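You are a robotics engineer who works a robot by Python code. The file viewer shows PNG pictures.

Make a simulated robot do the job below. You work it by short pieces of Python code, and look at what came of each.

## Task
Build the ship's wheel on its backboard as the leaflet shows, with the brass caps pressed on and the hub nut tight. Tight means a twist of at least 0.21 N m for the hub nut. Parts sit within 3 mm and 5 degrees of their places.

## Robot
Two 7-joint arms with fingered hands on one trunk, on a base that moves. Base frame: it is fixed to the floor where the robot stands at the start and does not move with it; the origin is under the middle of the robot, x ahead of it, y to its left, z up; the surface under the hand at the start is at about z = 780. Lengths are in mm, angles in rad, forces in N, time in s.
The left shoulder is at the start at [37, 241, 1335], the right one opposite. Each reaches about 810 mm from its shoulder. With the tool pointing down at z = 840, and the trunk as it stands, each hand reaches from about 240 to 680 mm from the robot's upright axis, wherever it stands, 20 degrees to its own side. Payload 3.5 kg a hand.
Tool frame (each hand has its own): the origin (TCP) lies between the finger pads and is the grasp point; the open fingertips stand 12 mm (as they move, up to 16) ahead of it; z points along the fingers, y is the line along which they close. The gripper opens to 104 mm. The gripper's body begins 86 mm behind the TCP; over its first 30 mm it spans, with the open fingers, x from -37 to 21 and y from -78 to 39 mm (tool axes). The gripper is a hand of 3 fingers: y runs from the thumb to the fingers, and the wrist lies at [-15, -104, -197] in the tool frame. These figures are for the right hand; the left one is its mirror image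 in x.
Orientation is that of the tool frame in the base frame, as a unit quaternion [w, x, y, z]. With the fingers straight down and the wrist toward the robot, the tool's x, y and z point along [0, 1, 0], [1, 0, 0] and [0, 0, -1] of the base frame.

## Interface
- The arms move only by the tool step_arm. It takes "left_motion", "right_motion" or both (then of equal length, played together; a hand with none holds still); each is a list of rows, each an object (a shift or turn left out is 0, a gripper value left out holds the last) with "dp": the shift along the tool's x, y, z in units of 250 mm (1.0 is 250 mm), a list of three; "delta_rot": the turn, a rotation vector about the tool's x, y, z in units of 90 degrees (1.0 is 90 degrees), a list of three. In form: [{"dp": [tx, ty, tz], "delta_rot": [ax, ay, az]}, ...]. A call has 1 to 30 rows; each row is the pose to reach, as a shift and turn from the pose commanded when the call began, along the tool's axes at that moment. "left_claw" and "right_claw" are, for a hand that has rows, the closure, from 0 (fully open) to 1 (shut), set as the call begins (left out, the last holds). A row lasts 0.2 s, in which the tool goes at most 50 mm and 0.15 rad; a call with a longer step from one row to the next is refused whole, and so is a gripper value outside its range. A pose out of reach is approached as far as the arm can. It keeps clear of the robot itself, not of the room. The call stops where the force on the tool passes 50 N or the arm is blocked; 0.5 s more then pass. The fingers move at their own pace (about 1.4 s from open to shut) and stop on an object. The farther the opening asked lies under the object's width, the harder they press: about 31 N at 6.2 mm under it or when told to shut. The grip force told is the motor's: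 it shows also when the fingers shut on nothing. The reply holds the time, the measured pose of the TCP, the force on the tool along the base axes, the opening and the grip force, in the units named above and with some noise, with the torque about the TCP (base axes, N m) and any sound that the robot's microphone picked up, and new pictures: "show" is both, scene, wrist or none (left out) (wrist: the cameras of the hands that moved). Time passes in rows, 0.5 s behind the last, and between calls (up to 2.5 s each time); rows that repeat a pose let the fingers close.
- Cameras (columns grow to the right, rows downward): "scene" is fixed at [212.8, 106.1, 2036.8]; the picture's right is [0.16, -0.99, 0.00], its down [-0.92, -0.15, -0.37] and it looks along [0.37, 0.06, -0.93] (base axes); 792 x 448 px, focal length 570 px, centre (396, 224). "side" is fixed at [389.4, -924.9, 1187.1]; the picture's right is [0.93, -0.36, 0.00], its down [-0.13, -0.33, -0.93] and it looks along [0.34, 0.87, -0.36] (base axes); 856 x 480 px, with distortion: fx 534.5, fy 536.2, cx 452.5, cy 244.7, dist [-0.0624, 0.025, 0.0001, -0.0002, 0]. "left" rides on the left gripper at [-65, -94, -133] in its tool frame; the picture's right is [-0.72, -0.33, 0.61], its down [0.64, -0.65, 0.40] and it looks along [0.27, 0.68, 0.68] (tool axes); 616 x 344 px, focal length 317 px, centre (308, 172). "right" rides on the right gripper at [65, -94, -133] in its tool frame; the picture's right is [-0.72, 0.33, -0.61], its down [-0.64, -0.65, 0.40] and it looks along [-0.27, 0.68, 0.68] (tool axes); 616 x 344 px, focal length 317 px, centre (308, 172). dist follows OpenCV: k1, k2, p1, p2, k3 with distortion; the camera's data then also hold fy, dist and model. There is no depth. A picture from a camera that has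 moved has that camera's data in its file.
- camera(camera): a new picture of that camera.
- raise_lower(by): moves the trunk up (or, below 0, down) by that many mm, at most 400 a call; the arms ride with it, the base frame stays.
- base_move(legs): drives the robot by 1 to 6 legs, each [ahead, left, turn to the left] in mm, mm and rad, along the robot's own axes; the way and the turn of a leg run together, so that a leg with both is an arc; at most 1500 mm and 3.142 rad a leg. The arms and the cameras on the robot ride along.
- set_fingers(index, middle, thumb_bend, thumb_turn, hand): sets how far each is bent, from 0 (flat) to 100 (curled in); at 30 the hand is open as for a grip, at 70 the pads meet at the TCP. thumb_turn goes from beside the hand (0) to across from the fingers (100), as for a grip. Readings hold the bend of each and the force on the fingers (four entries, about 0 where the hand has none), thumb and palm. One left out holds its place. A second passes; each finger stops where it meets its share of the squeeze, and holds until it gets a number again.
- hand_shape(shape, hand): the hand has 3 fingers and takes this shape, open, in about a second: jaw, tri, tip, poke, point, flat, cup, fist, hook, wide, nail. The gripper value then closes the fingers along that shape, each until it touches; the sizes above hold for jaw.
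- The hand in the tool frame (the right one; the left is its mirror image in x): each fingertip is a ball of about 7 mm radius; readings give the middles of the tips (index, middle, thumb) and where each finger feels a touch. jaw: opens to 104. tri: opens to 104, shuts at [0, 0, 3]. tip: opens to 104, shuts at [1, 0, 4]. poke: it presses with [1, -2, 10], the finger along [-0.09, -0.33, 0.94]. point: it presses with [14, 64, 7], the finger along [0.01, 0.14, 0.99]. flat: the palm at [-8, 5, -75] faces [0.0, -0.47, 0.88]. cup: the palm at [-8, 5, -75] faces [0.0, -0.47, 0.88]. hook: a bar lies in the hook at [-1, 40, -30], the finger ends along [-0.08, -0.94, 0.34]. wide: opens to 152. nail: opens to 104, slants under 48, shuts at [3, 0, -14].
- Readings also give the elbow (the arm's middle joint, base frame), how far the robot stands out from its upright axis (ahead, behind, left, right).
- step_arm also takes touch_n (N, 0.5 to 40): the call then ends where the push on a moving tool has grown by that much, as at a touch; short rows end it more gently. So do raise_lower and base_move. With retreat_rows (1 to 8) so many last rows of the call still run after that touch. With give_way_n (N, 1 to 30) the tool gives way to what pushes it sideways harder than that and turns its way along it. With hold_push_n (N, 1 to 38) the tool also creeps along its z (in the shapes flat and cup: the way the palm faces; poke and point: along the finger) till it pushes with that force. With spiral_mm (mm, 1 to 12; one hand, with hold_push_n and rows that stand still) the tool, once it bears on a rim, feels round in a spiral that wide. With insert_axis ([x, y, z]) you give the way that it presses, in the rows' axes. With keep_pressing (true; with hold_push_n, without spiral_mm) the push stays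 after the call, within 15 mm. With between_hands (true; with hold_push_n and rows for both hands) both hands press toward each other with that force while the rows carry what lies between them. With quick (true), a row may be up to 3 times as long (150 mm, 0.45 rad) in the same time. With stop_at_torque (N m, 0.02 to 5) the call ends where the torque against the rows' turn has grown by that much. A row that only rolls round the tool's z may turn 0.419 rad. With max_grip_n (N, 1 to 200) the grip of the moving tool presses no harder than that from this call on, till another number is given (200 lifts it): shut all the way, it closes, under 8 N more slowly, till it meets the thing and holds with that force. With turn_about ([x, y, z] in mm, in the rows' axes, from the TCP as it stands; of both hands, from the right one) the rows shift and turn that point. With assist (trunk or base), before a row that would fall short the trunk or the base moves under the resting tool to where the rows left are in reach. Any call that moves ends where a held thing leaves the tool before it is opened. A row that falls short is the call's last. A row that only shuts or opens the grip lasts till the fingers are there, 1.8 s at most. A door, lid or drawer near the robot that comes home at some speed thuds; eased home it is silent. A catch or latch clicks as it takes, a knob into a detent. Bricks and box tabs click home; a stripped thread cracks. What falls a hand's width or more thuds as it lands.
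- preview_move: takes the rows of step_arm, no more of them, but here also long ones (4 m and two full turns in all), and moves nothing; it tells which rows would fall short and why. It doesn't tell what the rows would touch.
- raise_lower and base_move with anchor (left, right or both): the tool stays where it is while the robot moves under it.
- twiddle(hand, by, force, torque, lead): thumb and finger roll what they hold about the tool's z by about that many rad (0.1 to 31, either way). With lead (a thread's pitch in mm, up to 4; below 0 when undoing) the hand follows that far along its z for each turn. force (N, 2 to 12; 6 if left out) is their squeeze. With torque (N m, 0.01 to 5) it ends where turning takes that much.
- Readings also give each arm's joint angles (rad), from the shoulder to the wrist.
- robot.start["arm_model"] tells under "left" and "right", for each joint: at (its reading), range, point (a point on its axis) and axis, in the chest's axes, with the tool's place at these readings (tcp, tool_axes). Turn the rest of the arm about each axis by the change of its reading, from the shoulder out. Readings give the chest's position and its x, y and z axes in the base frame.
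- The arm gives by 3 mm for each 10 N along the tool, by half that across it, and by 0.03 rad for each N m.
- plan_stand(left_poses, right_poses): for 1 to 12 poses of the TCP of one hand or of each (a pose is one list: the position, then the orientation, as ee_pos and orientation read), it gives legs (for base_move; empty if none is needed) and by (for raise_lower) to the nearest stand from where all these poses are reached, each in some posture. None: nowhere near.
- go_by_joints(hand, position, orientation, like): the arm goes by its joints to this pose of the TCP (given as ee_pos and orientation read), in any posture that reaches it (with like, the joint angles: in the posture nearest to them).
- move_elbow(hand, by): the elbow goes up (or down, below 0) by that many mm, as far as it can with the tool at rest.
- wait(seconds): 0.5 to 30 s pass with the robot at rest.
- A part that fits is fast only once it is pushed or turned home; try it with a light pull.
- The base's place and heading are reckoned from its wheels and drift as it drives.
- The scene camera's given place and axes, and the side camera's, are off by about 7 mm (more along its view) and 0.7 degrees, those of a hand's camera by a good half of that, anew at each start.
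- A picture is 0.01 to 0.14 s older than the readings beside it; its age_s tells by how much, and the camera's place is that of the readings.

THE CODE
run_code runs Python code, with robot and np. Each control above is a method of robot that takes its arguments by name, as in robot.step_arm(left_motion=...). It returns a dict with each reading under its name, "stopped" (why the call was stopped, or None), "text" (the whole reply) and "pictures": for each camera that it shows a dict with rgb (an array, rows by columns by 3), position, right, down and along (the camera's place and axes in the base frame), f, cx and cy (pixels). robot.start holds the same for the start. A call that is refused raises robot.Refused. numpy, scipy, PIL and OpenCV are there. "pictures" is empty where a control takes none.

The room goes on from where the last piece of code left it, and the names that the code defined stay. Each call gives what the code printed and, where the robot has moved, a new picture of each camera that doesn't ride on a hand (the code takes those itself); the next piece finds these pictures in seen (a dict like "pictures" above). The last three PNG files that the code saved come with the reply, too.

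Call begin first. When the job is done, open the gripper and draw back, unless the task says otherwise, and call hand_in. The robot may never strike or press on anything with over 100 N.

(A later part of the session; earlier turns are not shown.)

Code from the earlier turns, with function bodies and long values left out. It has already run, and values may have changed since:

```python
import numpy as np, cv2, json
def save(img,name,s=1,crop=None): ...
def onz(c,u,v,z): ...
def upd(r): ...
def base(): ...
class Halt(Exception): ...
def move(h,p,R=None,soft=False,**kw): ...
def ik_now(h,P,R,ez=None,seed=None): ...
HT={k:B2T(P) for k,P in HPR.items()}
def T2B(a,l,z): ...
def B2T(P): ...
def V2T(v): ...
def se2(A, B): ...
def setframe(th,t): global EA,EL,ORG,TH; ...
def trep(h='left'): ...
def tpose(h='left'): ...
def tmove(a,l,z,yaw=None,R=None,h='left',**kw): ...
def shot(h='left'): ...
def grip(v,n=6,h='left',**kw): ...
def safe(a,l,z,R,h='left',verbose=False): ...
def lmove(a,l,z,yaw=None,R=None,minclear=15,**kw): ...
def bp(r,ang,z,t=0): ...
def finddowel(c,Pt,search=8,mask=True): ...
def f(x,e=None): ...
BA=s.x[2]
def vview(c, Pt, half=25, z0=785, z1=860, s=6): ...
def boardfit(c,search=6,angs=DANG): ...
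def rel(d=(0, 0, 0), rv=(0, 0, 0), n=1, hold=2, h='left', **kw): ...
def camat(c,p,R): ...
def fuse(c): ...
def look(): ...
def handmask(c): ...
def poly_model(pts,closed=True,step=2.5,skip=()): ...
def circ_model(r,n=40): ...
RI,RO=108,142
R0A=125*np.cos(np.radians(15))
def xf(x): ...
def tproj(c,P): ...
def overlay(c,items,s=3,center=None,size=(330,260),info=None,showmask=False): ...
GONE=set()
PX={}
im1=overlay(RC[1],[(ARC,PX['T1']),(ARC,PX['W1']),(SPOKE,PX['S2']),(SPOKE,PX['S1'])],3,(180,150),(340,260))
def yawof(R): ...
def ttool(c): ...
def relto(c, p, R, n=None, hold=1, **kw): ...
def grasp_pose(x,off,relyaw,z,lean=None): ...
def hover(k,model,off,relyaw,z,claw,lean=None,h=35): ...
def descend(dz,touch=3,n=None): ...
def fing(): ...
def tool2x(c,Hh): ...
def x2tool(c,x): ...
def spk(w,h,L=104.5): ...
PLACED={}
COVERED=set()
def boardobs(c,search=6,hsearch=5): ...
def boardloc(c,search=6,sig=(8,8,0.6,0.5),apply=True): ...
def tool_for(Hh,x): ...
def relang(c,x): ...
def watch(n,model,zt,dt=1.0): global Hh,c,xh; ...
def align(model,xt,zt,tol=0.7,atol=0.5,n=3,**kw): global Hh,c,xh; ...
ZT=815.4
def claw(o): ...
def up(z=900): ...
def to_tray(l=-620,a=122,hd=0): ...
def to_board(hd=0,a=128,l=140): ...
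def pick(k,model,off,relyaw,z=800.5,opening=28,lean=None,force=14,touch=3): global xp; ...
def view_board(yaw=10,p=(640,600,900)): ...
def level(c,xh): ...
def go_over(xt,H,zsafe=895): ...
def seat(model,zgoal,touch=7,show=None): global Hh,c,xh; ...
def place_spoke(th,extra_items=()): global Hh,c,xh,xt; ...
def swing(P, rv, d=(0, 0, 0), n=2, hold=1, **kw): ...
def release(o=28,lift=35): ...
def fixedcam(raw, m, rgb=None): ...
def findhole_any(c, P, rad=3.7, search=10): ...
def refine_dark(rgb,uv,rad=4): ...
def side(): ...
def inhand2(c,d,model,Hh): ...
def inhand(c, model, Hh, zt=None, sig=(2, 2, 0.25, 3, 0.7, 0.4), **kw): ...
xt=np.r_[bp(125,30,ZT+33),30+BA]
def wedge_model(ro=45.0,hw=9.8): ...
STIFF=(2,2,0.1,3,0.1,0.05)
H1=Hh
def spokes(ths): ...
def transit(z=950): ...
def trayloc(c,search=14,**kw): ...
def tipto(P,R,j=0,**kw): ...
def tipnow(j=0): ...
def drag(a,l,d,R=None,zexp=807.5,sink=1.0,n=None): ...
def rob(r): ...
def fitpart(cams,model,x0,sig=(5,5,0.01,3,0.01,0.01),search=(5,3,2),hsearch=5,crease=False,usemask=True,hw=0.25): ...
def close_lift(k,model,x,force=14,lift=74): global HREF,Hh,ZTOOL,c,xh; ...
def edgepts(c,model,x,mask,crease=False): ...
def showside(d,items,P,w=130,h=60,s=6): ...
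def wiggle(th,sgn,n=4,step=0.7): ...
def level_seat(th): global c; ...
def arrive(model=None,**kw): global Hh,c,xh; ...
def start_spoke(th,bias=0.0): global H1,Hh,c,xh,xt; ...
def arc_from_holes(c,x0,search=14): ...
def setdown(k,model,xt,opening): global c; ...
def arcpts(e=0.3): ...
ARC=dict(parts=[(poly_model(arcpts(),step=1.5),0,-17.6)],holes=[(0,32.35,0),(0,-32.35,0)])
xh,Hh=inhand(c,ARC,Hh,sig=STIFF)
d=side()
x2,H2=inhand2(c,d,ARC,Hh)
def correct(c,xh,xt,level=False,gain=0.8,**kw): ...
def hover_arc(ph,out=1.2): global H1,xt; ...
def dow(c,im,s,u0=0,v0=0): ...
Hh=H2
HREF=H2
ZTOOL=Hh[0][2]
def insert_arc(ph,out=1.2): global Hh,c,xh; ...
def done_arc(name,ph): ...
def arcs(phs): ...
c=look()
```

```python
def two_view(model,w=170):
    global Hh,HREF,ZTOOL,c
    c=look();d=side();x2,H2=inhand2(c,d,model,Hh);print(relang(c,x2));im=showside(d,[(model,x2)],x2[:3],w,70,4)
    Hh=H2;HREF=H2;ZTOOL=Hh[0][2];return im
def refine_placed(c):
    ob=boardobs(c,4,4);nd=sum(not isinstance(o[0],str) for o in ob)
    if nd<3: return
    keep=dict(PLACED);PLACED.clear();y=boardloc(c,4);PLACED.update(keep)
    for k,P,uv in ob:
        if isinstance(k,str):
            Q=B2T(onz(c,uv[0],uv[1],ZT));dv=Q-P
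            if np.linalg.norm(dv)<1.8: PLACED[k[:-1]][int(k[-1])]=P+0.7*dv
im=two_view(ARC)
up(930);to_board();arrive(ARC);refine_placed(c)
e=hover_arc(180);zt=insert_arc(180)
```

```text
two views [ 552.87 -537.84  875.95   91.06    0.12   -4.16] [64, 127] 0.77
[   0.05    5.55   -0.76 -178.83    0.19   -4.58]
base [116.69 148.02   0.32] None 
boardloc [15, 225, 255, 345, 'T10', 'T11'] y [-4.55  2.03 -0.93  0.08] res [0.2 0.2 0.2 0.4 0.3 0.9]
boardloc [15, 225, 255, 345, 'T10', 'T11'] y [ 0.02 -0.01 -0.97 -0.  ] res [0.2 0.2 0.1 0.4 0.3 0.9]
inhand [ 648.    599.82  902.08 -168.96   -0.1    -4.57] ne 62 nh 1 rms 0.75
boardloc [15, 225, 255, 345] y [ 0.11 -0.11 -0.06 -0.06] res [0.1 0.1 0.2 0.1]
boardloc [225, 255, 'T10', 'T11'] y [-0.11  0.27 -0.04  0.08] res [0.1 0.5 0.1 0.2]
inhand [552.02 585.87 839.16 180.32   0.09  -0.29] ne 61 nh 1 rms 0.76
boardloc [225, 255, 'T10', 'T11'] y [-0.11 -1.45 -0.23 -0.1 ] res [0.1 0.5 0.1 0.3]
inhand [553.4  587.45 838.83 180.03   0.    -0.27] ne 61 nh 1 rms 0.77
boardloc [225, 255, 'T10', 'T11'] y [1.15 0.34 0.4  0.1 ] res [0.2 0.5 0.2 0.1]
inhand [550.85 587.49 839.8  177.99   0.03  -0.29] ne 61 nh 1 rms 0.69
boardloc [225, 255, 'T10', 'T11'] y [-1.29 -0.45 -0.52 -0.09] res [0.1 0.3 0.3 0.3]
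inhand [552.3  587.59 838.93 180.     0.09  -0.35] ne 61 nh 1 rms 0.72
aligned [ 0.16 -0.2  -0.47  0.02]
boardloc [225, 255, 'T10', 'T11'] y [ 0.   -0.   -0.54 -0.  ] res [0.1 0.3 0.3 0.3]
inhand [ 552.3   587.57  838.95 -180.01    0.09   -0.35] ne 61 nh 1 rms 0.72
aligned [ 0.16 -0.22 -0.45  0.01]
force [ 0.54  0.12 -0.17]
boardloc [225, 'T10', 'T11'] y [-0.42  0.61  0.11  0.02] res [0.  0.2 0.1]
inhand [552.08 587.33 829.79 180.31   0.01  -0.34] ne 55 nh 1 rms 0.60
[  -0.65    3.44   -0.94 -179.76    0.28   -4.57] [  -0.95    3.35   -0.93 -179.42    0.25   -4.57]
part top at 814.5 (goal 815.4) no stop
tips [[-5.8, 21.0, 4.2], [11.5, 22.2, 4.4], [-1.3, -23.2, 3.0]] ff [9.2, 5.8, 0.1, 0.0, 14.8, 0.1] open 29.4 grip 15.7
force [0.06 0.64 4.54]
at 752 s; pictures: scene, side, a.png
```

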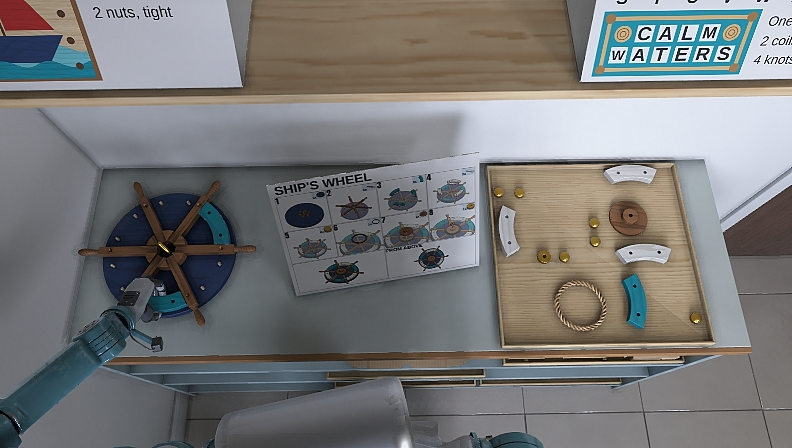

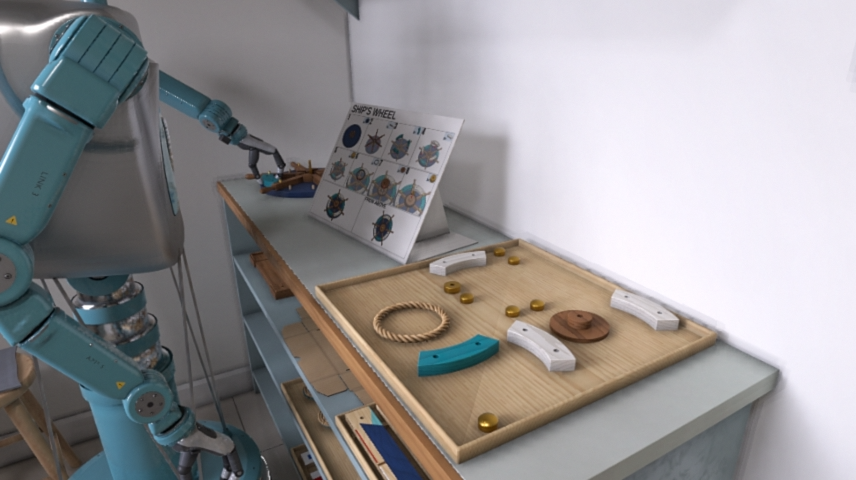

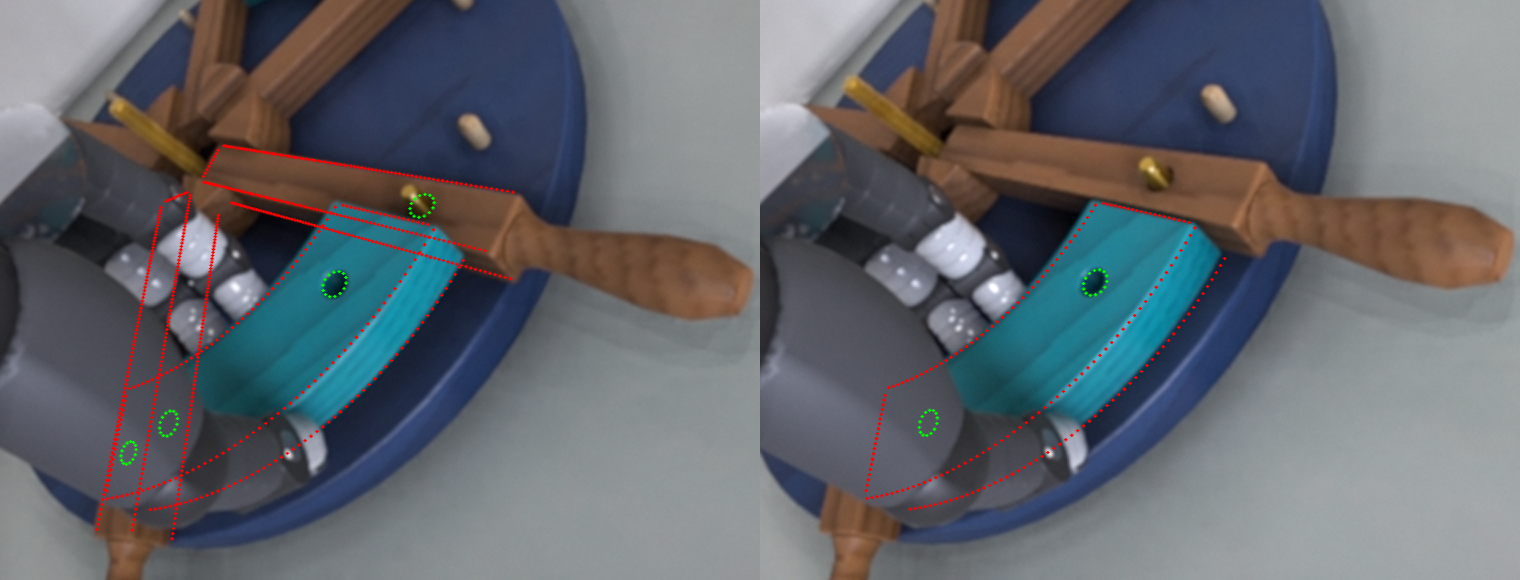

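```python
done_arc('T3',180)
lmove(555,660,890,10,hold=2);c=look();boardloc(c,5);refine_placed(c);save(overlay(c,arcs([180]),2,(416,200),(400,280)),'b.png')
to_tray(-600)
lmove(580,-400,900,0,hold=2,claw=claw(42));c=look();trayloc(c)
PX['T2']=arc_from_holes(c,PX['T2'],8)
lmove(545,-440,880,-80)
pick('T2',ARC,(4.25,0),0,800.8,opening=42,force=16)
save(two_view(ARC),'c.png')
```

```text
boardloc [45, 135, 225, 255, 'T30', 'T31'] y [ 0.81  0.19 -0.96  0.01] res [0.6 1.  0.  0.2 0.5 1.1]
boardloc [45, 135, 225, 255] y [ 0.41 -0.24 -0.18 -0.11] res [0.3 0.7 0.3 0.3]
base [ 124.09 -610.02    0.61] None 
trayloc ['W1a', 'W1b', 'hub', 'T2a', 'T2b', 'W2a', 'W2b'] shift [-6.73 -2.71] dth 0.05 res 1.46
hole distance 64.7
[ 543.31 -463.03  803.91  -92.49] 105 2 0.24
fit T2 [ 544.   -461.02  803.91  -92.73] d [ 0.7   2.01 -0.   -0.24] 100 1 0.76
tips [[-6.5, 21.8, 4.0], [10.6, 22.4, 4.5], [0.1, -21.9, 3.5]] ff [9.3, 5.5, 0.1, 0.0, 15.0, 0.0] open 28.7 grip 16.4
gripped [ 543.6  -461.24  803.85  -92.05    0.05    0.  ] 64 0.49
inhand [ 543.92 -461.54  877.36  -91.83    0.32   -0.  ] ne 65 nh 1 rms 0.73
tips [[-6.5, 21.8, 4.0], [10.6, 22.4, 4.5], [0.6, -21.2, 2.5]] ff [9.3, 5.6, 0.0, 0.0, 14.9, 0.1] open 28.7 grip 16.1
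rel [ 0.16 -3.92 -2.81  0.78  0.08 -0.12]
two views [ 544.23 -462.35  875.76  -92.07    0.18   -0.42] [65, 131] 0.7
[ 0.5  -3.12 -1.21  0.53 -0.05 -0.54]
at 778 s; pictures: scene, side, b.png, a.png, c.png
```

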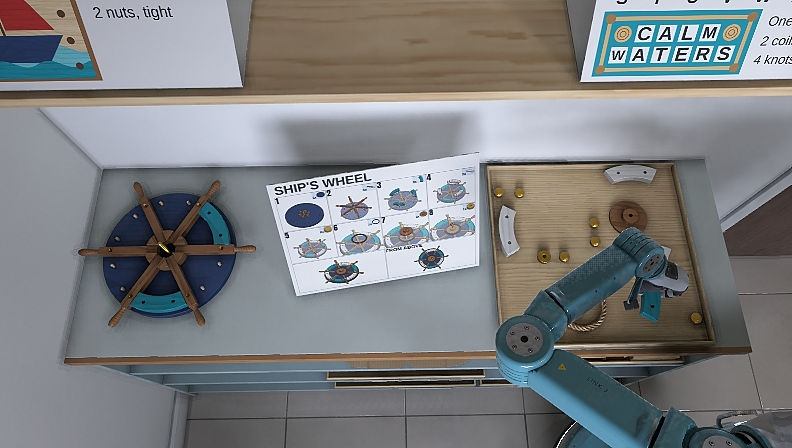

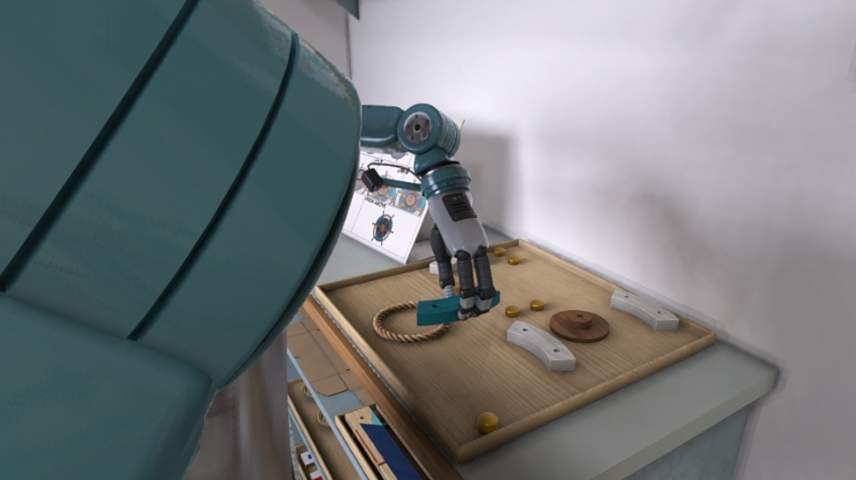

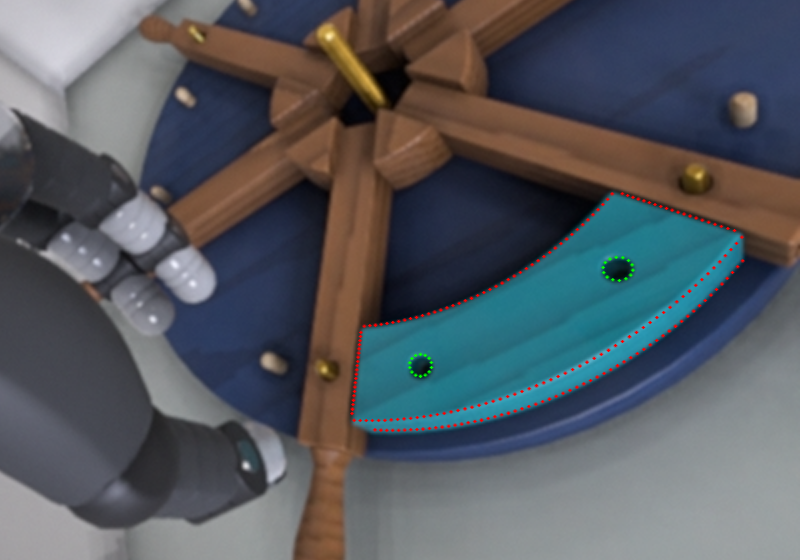

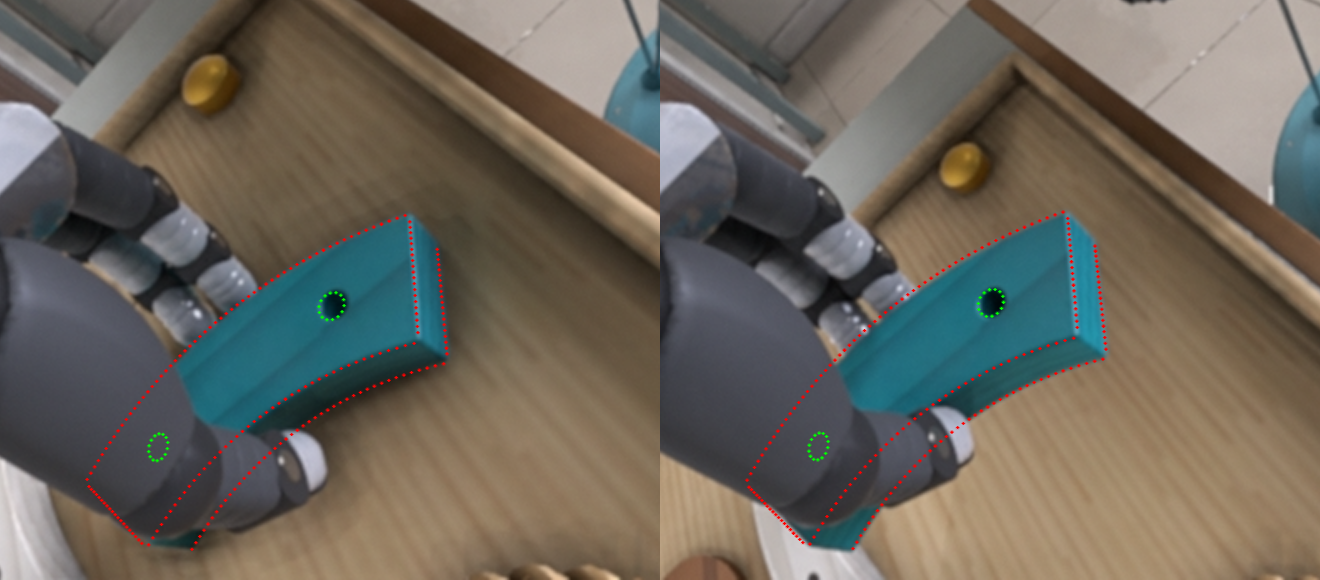

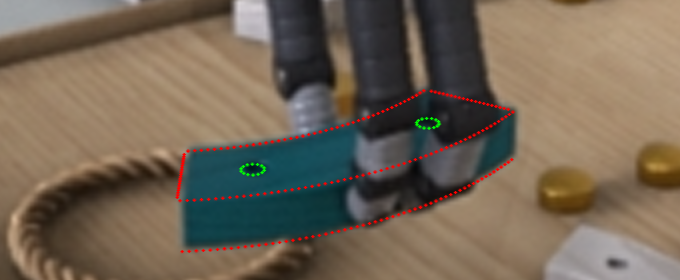

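```python
up(930);to_board();arrive(ARC);refine_placed(c)
e=hover_arc(60);zt=insert_arc(60)
```

```text
base [128.05 141.72   0.51] None 
boardloc [15, 225, 255, 345, 'T10', 'T11'] y [ 0.13  1.77 -0.44  0.19] res [0.1 0.1 0.1 0.3 0.2 0.2]
inhand [635.46 597.44 901.45   8.86   0.02  -0.61] ne 64 nh 1 rms 0.23
boardloc [15, 225, 255, 345] y [ 0.07 -0.08 -0.08 -0.03] res [0.1 0.1 0.1 0.1]
boardloc [15] y [-0.66 -0.24 -0.   -0.  ] res [0.]
inhand [736.64 693.5  838.43  61.16  -0.35  -0.02] ne 65 nh 1 rms 0.26
boardloc [15] y [-0.91 -0.86 -0.   -0.01] res [0.]
inhand [735.85 693.08 839.9   59.92   0.03   0.04] ne 66 nh 1 rms 0.26
boardloc [15] y [0.53 0.46 0.   0.  ] res [0.]
inhand [734.74 693.28 839.49  59.8    0.03  -0.02] ne 65 nh 1 rms 0.26
aligned [-0.34 -0.05  0.09 -0.19]
boardloc [15] y [-0.01  0.   -0.    0.  ] res [0.]
inhand [734.76 693.28 839.49  59.79   0.03  -0.02] ne 65 nh 1 rms 0.26
aligned [-0.33 -0.05  0.09 -0.19]
force [-0.14  0.35 -0.08]
boardloc [15] y [0.53 0.77 0.   0.01] res [0.]
inhand [736.27 692.35 829.52  62.61  -0.04  -0.04] ne 69 nh 1 rms 0.51
[ 0.5  -5.17 -1.21 -0.18 -0.06 -0.54] [-1.1  -5.37 -1.21  2.69 -0.1  -0.54]
part top at 814.3 (goal 815.4) no stop
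tips [[-5.9, 21.2, 2.8], [11.0, 20.2, 3.0], [-1.5, -22.4, 3.3]] ff [9.8, 5.4, 0.1, 0.0, 16.0, 0.0] open 27.6 grip 16.1
force [-0.37 -0.28  3.75]
at 800 s; pictures: scene, side, a.png
```

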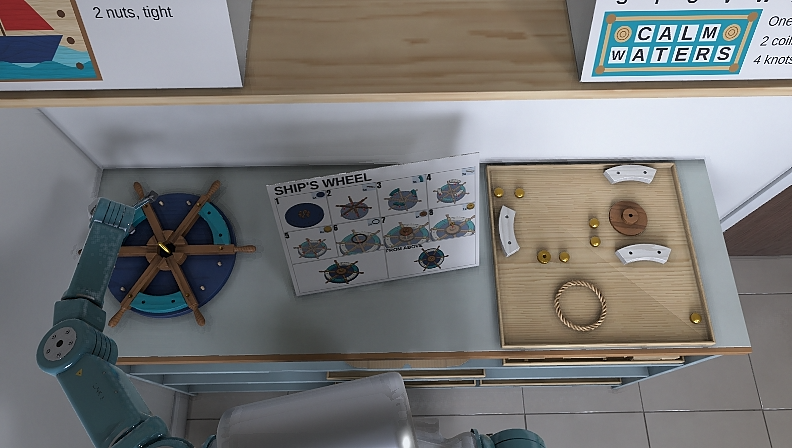

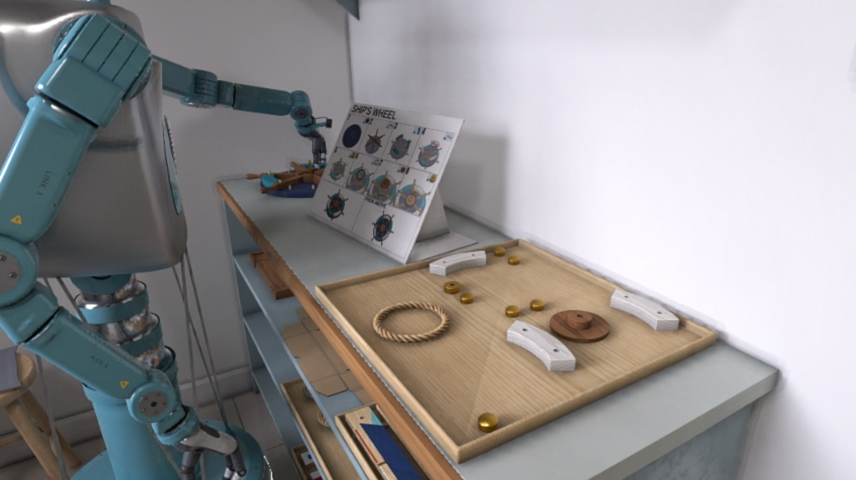

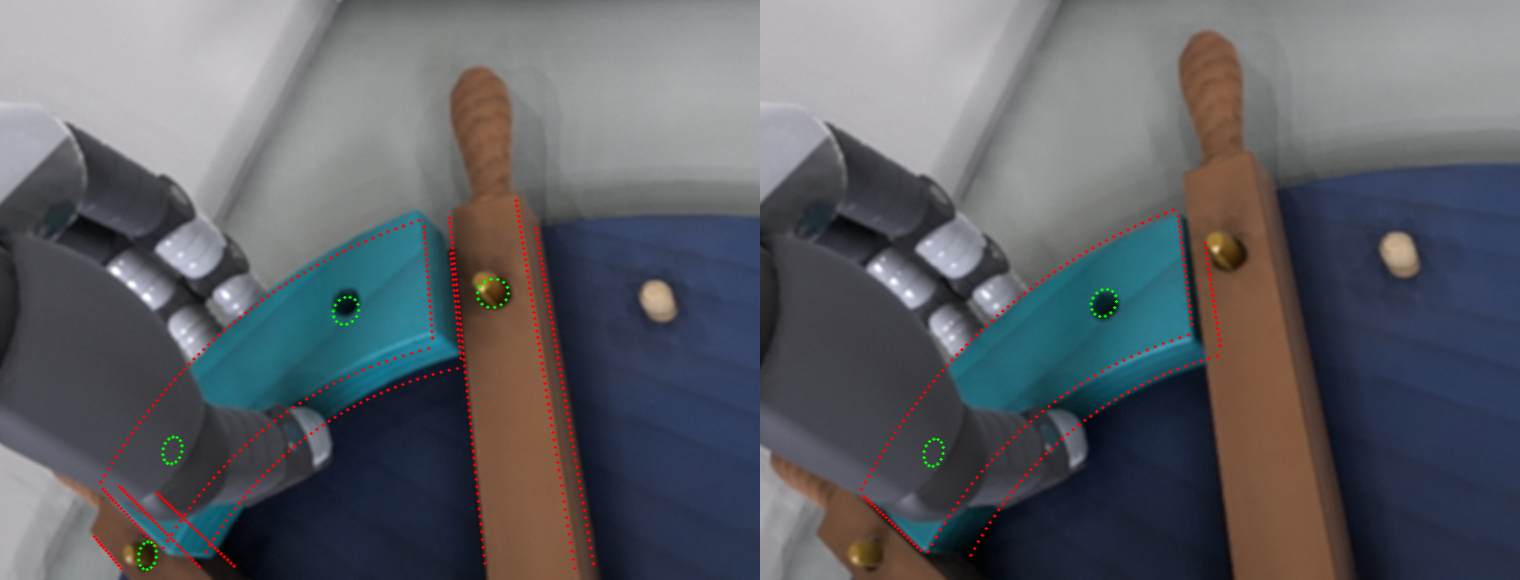

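```python
done_arc('T2',60)
lmove(660,680,890,35,hold=2);c=look();boardloc(c,5);refine_placed(c);save(overlay(c,arcs([60]),2,(416,140),(400,280)),'b.png')
to_tray(-620)
lmove(610,-440,890,0,hold=2,claw=claw(42));c=look();trayloc(c)
PX['W1']=arc_from_holes(c,PX['W1'],8)
pick('W1',ARC,(4.25,0),0,800.8,opening=42,force=16)
lmove(620,-460,880,-80,hold=2);save(two_view(ARC),'c.png')
```

```text
boardloc [15, 345, 'T20', 'T21'] y [-1.46 -0.81 -0.05  0.09] res [0.2 0.1 1.  0.7]
base [ 122.17 -621.04    0.03] None 
trayloc ['W1a', 'W1b', 'hub', 'W2a', 'W2b'] shift [-5.52 -1.19] dth -0.17 res 1.46
hole distance 64.6
[ 654.12 -501.31  803.7     0.8 ] 143 2 0.28
fit W1 [ 653.29 -501.77  803.7     0.76] d [-0.83 -0.46  0.   -0.04] 100 1 0.25
tips [[-7.4, 22.0, 3.7], [11.5, 21.7, 3.7], [0.3, -22.1, 2.9]] ff [8.8, 6.2, 0.1, 0.1, 15.0, 0.0] open 28.0 grip 15.5
gripped [ 654.21 -502.26  803.71    0.16   -0.     -0.  ] 65 0.2
inhand [ 652.88 -502.68  876.02    1.95   -0.03    0.03] ne 67 nh 1 rms 0.27
tips [[-6.6, 21.6, 3.8], [10.3, 21.0, 4.2], [-1.2, -22.5, 3.7]] ff [9.9, 5.5, 0.0, 0.0, 15.5, 0.0] open 28.3 grip 16.3
rel [-1.46 -4.64 -1.64  1.03 -0.45 -0.03]
two views [ 618.04 -457.61  882.48  -79.98   -1.26    0.34] [67, 124] 0.45
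[-1.39 -3.89 -0.66  0.21 -1.44  0.69]
at 824 s; pictures: scene, side, b.png, a.png, c.png
```

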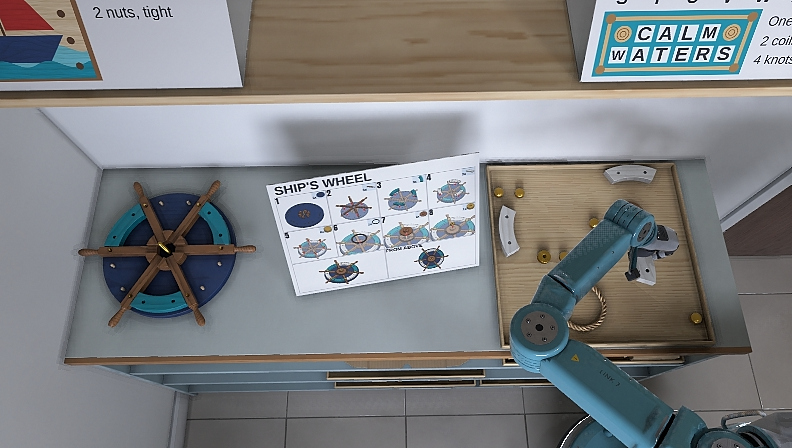

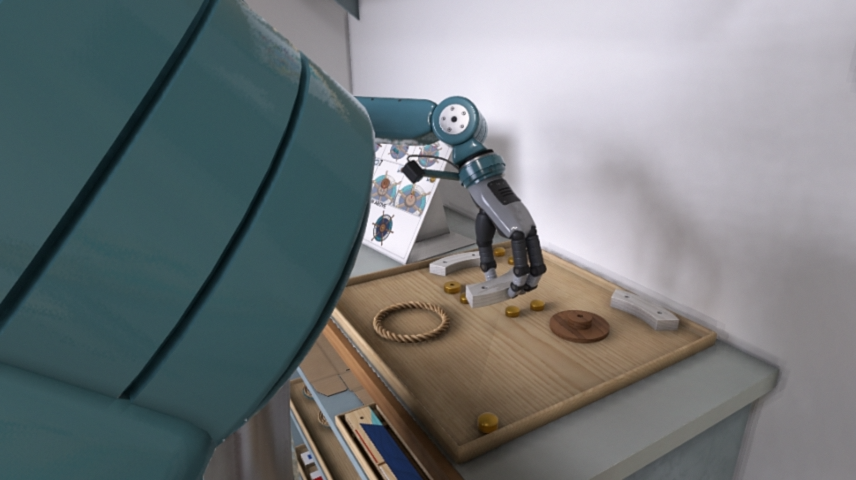

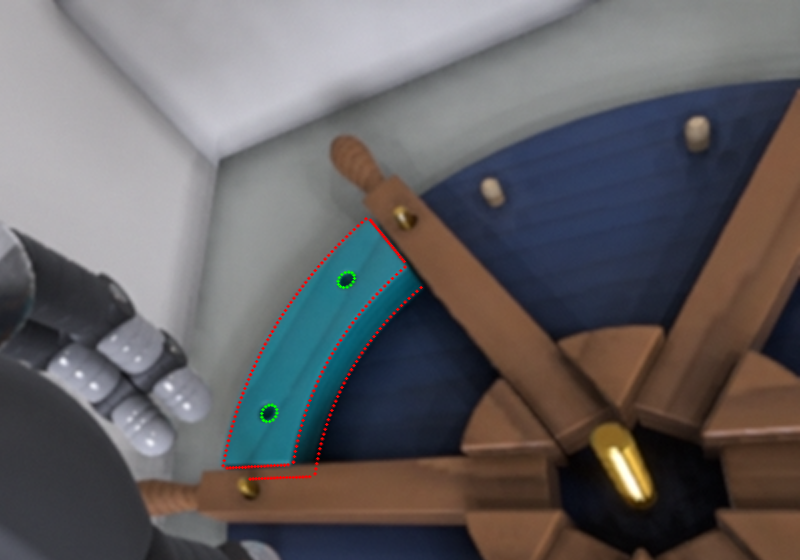

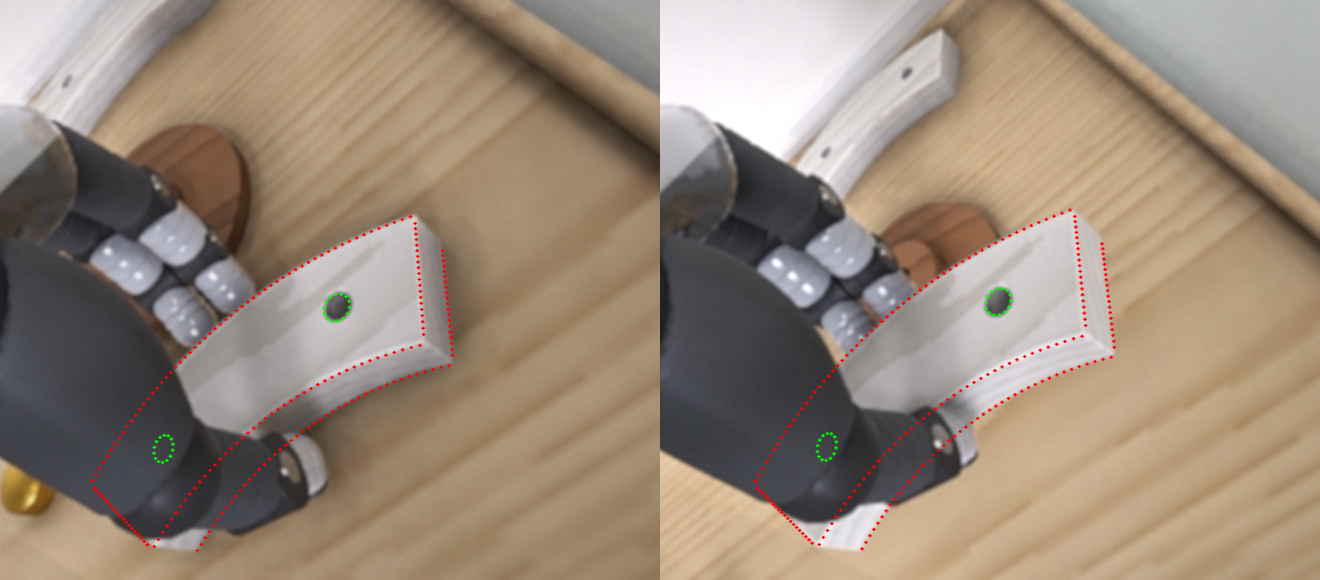

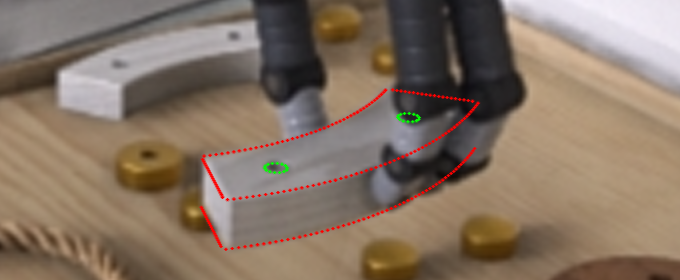

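```python
import inspect
print(trep())
```

```text
p [ 620.37 -461.95  880.8 ] yaw -80.2 z [ 0.   -0.01 -1.  ] F [-0.14 -0.18 -0.6 ] T [-0.02 -0.01  0.  ] open 28.3 grip 16.2 elb [ 409. -165. 1089.]
None
at 824 s; pictures: none, as the robot has not moved
```

```python
up(930);to_board();arrive(ARC);refine_placed(c);print(trep(),base(),xh)
save(overlay(c,[(ARC,xh)]+arcs([-60,60,180]),1,(308,172),(616,344)),'a.png')
```

```text
base [124.67 148.87   0.2 ] None 
boardloc [15, 225, 255, 345, 'T10', 'T11'] y [ 0.11 -2.89 -0.36  0.18] res [0.2 0.2 0.2 0.3 0.1 0.1]
boardloc [15, 225, 255, 345, 'T10', 'T11'] y [-0.01  0.   -0.33 -0.  ] res [0.2 0.2 0.2 0.3 0.1 0.1]
inhand [636.41 603.19 901.5    8.87  -1.63   0.9 ] ne 69 nh 1 rms 0.59
boardloc [15, 225, 255, 345] y [ 0.02 -0.03  0.01 -0.01] res [0.2 0.1 0.2 0.2]
p [640.94 605.24 899.8 ] yaw 9.7 z [-0. -0. -1.] F [-0.02 -0.61  0.5 ] T [-0.   -0.02  0.  ] open 28.2 grip 16.0 elb [ 273.  690. 1141.]
None [123.19 153.76   0.03] [636.41 603.19 901.5    8.87  -1.63   0.9 ]
at 834 s; pictures: scene, side, a.png
```

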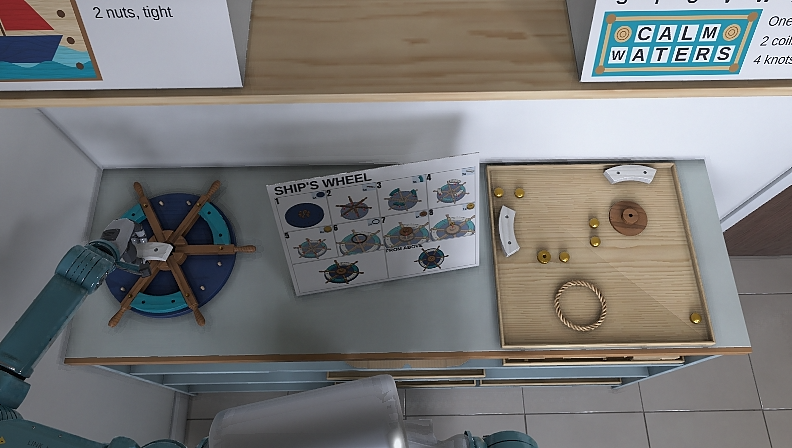

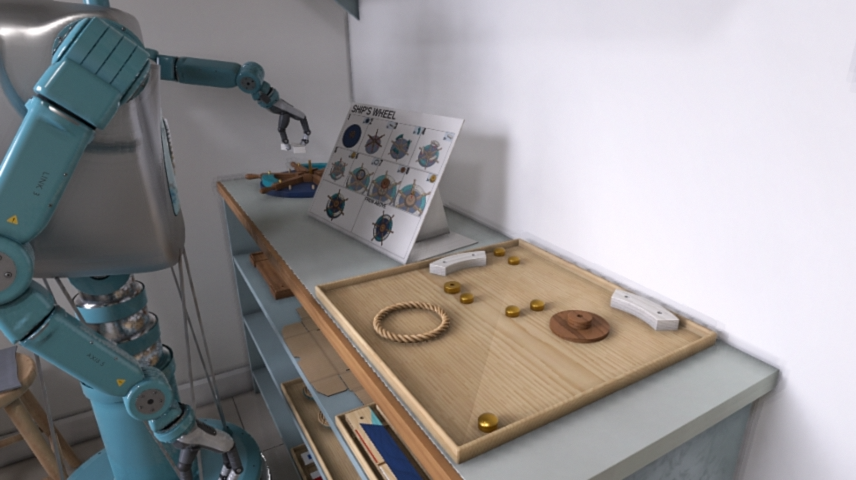

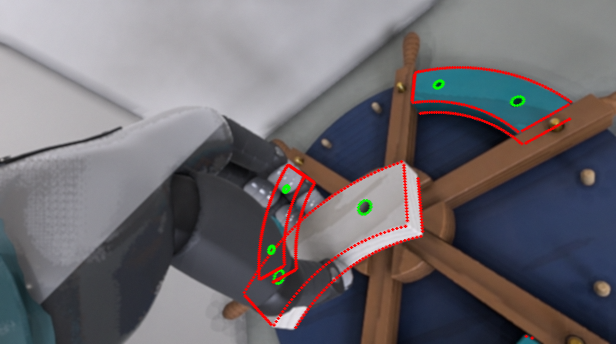

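```python
lmove(630,640,900,60);e=hover_arc(120);print(trep())
save(overlay(c,[(ARC,xh),(ARC,np.r_[bp(R0A,120,ZT),120+BA])]+arcs([60,180]),2,(308,172),(616,344)),'a.png')
```

```text
boardloc ['T20'] y [ 0.59 -0.21 -0.   -0.01] res [0.]
inhand [614.86 692.89 838.78 121.53   0.07   0.13] ne 69 nh 1 rms 0.21
boardloc ['T20'] y [-0.64  0.96  0.    0.01] res [0.]
inhand [613.15 692.84 839.89 118.79  -0.02   0.05] ne 67 nh 1 rms 0.21
boardloc ['T20'] y [ 0.59 -0.2  -0.   -0.01] res [0.]
inhand [612.97 693.1  839.37 119.68   0.04   0.06] ne 68 nh 1 rms 0.21
aligned [-0.18 -0.27 -0.03 -0.3 ]
p [608.88 697.53 838.5 ] yaw 120.4 z [-0.03 -0.   -1.  ] F [ 0.35 -0.27 -0.4 ] T [-0.02  0.01 -0.03] open 27.8 grip 15.9 elb [ 382.  626. 1088.]
None
at 841 s; pictures: scene, side, a.png
```

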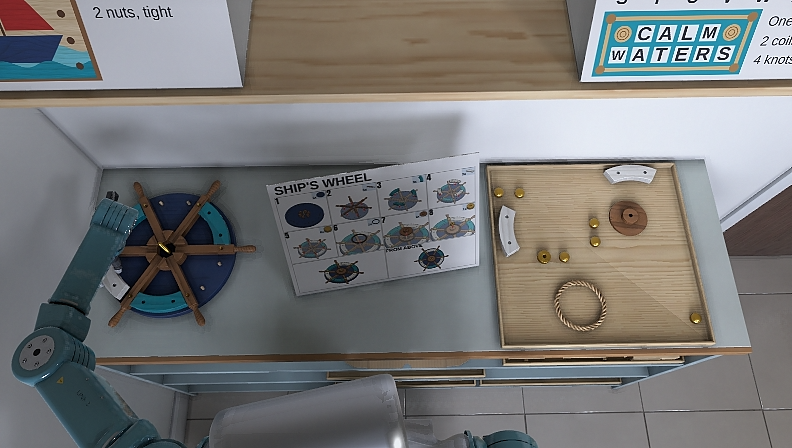

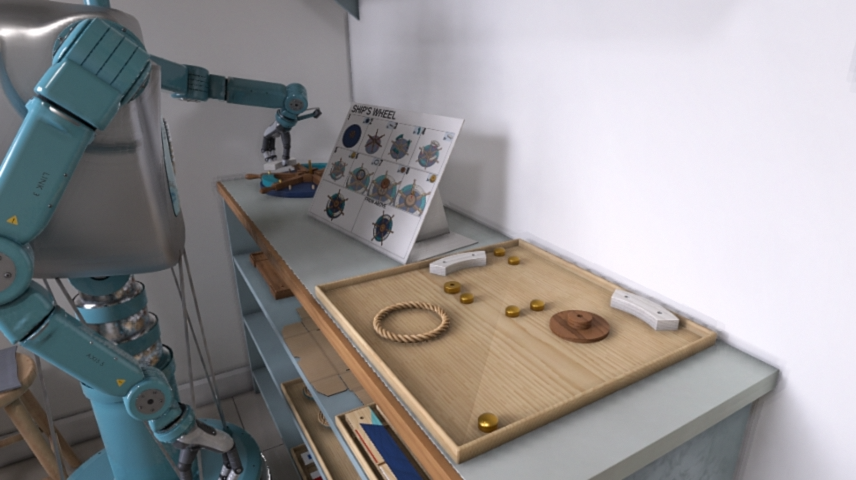

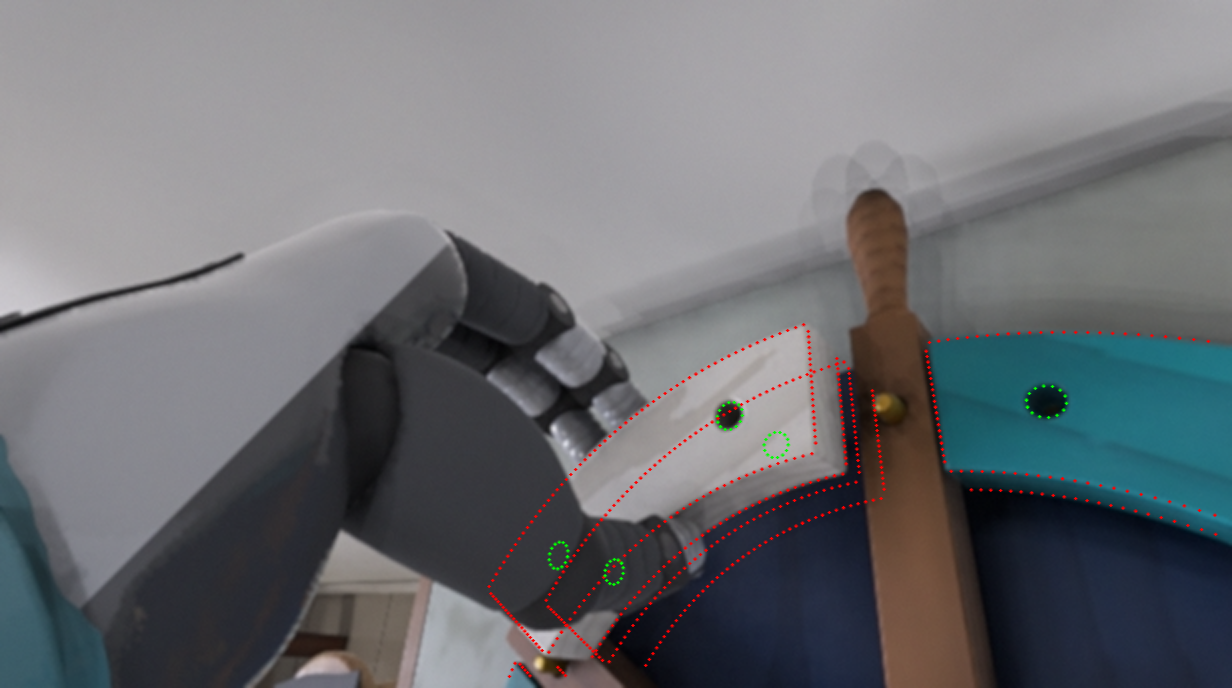

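```python
zt=insert_arc(120);print(zt,trep())
```

```text
boardloc ['T20'] y [ 0.01 -0.   -0.   -0.  ] res [0.]
inhand [612.97 693.1  839.37 119.68   0.04   0.06] ne 68 nh 1 rms 0.21
aligned [-0.18 -0.27 -0.03 -0.3 ]
force [-0.09  0.31 -0.03]
boardloc ['T20'] y [-0.99 -0.6  -0.    0.01] res [0.]
inhand [612.95 693.19 828.77 119.55   0.01   0.07] ne 69 nh 1 rms 0.28
[-0.86 -5.13 -0.69 -0.77 -1.47  0.66] [-0.68 -5.32 -0.7  -0.93 -1.49  0.66]
part top at 813.6 (goal 815.4) no stop
tips [[-6.1, 20.2, 3.2], [9.8, 21.2, 3.6], [-1.4, -20.6, 3.4]] ff [8.3, 5.5, 0.1, 0.0, 14.7, 0.0] open 27.5 grip 16.2
force [ 1.24 -0.54  2.35]
p [611.35 696.32 813.1 ] yaw 120.9 z [-0.03 -0.   -1.  ] F [ 0.69 -0.64  2.  ] T [-0.03 -0.03 -0.01] open 27.6 grip 16.2 elb [ 389.  616. 1077.]
813.6468865860967 None
at 848 s; pictures: scene, side, a.png
```

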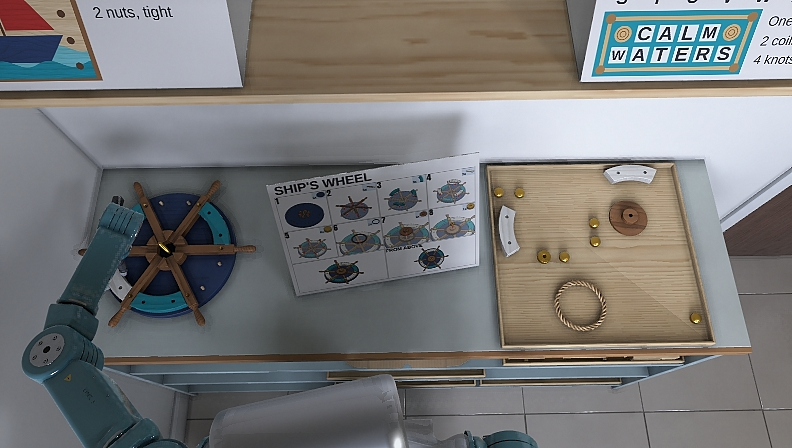

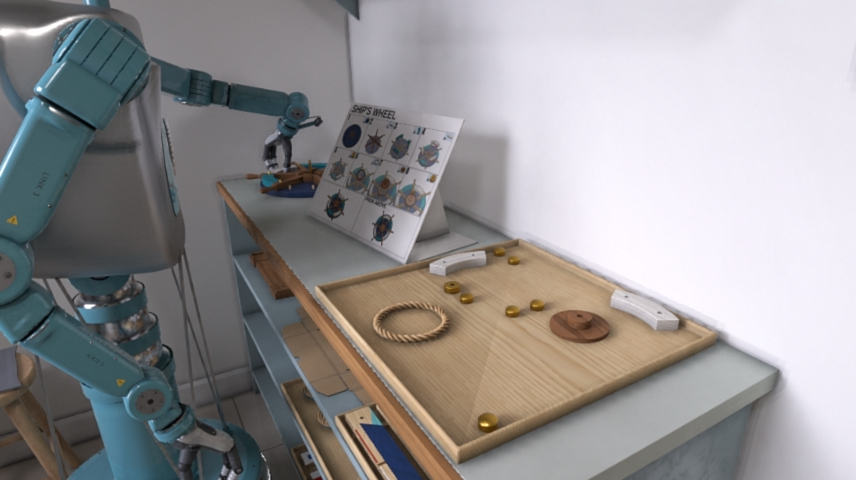

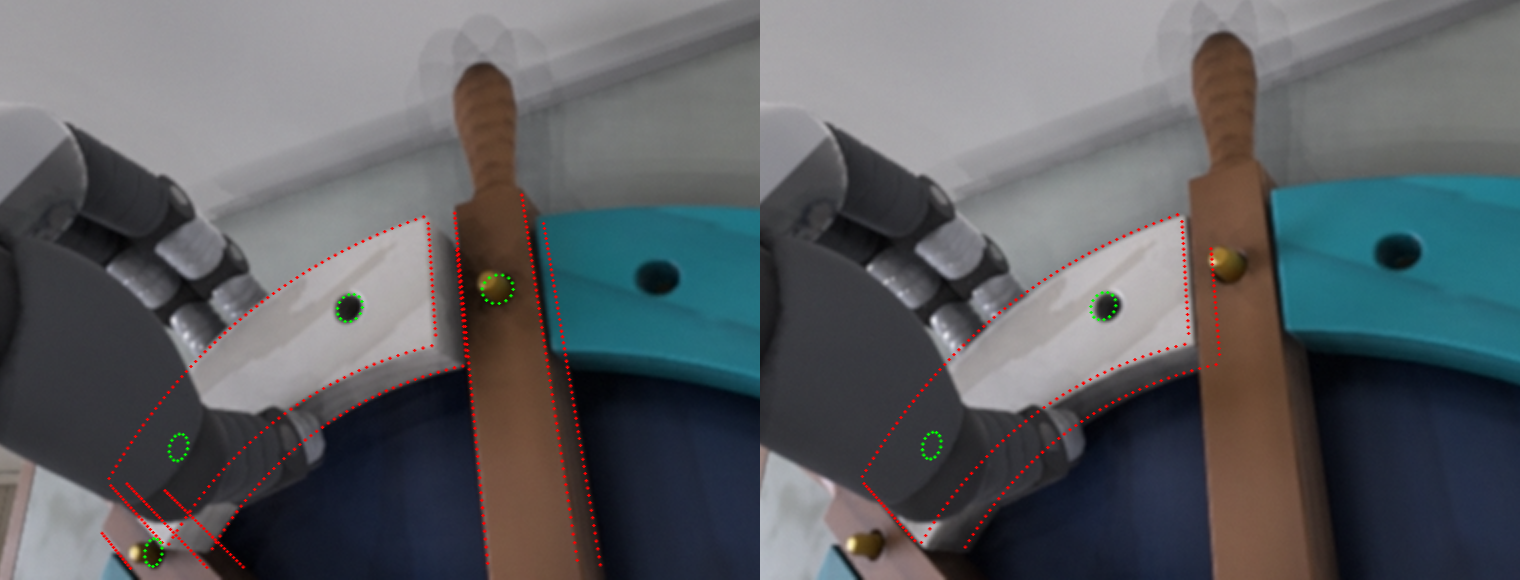

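```python
done_arc('W1',120);lmove(630,640,900,60);c=look();boardloc(c,4);refine_placed(c)
im1=overlay(c,arcs([60,120,180]),1.5,(308,172),(616,344))
lmove(620,660,910,0);c=look();boardloc(c,4)
save(np.vstack([im1,overlay(c,arcs([60,120,-60]),1.5,(308,172),(616,344))]),'a.png')
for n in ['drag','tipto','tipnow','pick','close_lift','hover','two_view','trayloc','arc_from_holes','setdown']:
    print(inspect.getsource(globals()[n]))
print(PX,GONE,HT)
```

```text
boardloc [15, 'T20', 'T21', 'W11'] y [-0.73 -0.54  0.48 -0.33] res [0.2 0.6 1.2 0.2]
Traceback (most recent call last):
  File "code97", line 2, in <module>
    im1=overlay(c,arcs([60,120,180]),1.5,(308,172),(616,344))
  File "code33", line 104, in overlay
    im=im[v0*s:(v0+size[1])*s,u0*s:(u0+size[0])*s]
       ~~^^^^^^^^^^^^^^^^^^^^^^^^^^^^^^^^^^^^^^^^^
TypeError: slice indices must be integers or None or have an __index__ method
at 854 s; pictures: scene, side
```

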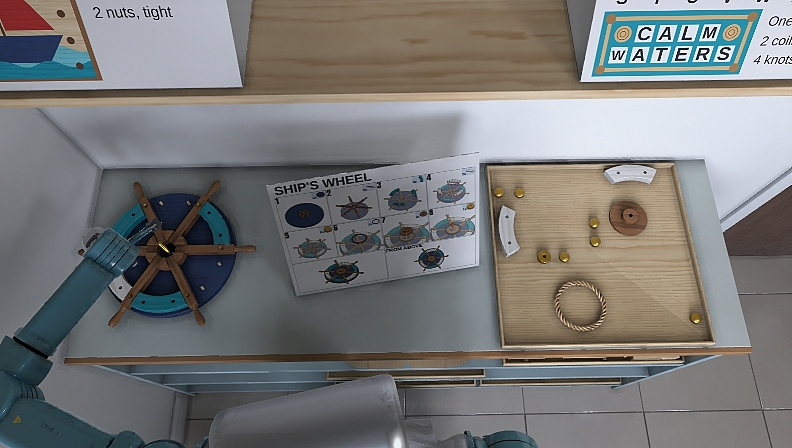

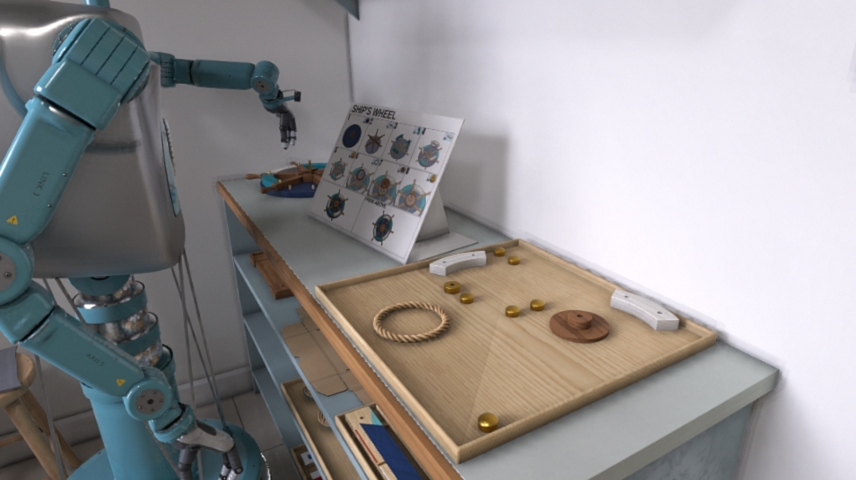

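```python
im1=overlay(c,arcs([60,120,180]),1,(308,172),(616,344))
lmove(620,660,910,0);c=look();boardloc(c,4)
save(np.vstack([im1,overlay(c,arcs([60,120,-60]),1,(308,172),(616,344))]),'a.png',2)
print(PX,GONE,HT)
```

```text
boardloc [15, 345, 'T10', 'T11', 'T31', 'T21', 'W10'] y [ 1.05  0.8  -0.33  0.28] res [0.2 0.3 0.1 0.2 0.1 0.8 0.1]
{'S3': array([ 653.06, -468.18,  803.36,  -90.34,    0.  ,    0.  ]), 'S1': array([ 836.73, -298.62,  803.7 ,   69.07,    0.  ,    0.  ]), 'S2': array([ 769.24, -340.26,  804.15,  -89.7 ,    0.  ,   -0.  ]), 'S4': array([ 567.95, -204.75,  802.99,   -8.91,    0.  ,    0.  ]), 'S5': array([ 739.95, -547.3 ,  803.5 ,  -19.22,    0.  ,    0.  ]), 'S6': array([ 638.54, -576.97,  803.5 , -155.52,   -0.  ,    0.  ]), 'T1': array([ 715.93, -309.08,  803.94,    1.1 ,    0.  ,   -0.  ]), 'T2': array([ 543.31, -463.03,  803.91,  -92.49,   -0.  ,   -0.  ]), 'T3': array([ 552.25, -535.78,  803.33,   89.07,    0.  ,    0.  ]), 'W1': array([ 654.12, -501.31,  803.7 ,    0.8 ,    0.  ,   -0.  ]), 'W2': array([ 859.51, -505.6 ,  803.93,    0.43,    0.  ,    0.  ]), 'W3': array([ 715.54, -195.89,  804.01,   90.06,    0.  ,   -0.  ])} {'S6', 'W1', 'S5', 'T1', 'S3', 'S4', 'S1', 'T3', 'T2', 'S2'} {'W3a': array([ 747.66, -196.05,  803.  ]), 'W3b': array([ 683.11, -196.45,  803.  ]), 'T1a': array([ 715.86, -276.78,  802.87]), 'T1b': array([ 716.95, -341.48,  803.  ]), 'W1a': array([ 654.53, -468.78,  803.7 ]), 'W1b': array([ 655.33, -533.48,  803.7 ]), 'S2': array([ 768.56, -339.78,  802.92]), 'S1': array([ 864.02, -300.22,  803.67]), 'S3': array([ 651.8 , -468.16,  802.37]), 'nut': array([ 650.55, -274.05,  796.22]), 'hub': array([ 745.21, -485.18,  804.86]), 'S4': array([ 569.51, -204.23,  803.  ]), 'T2a': array([ 575.9 , -464.41,  802.71]), 'T2b': array([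 510.95, -461.32,  803.13]), 'T3a': array([ 584.94, -536.81,  802.11]), 'T3b': array([ 520.01, -535.55,  802.55]), 'W2a': array([ 858.81, -473.67,  802.86]), 'W2b': array([ 858.81, -538.41,  803.  ]), 'S5': array([ 739.03, -566.  ,  802.44]), 'S6': array([ 640.76, -597.44,  802.34])}
at 857 s; pictures: scene, side, a.png
```

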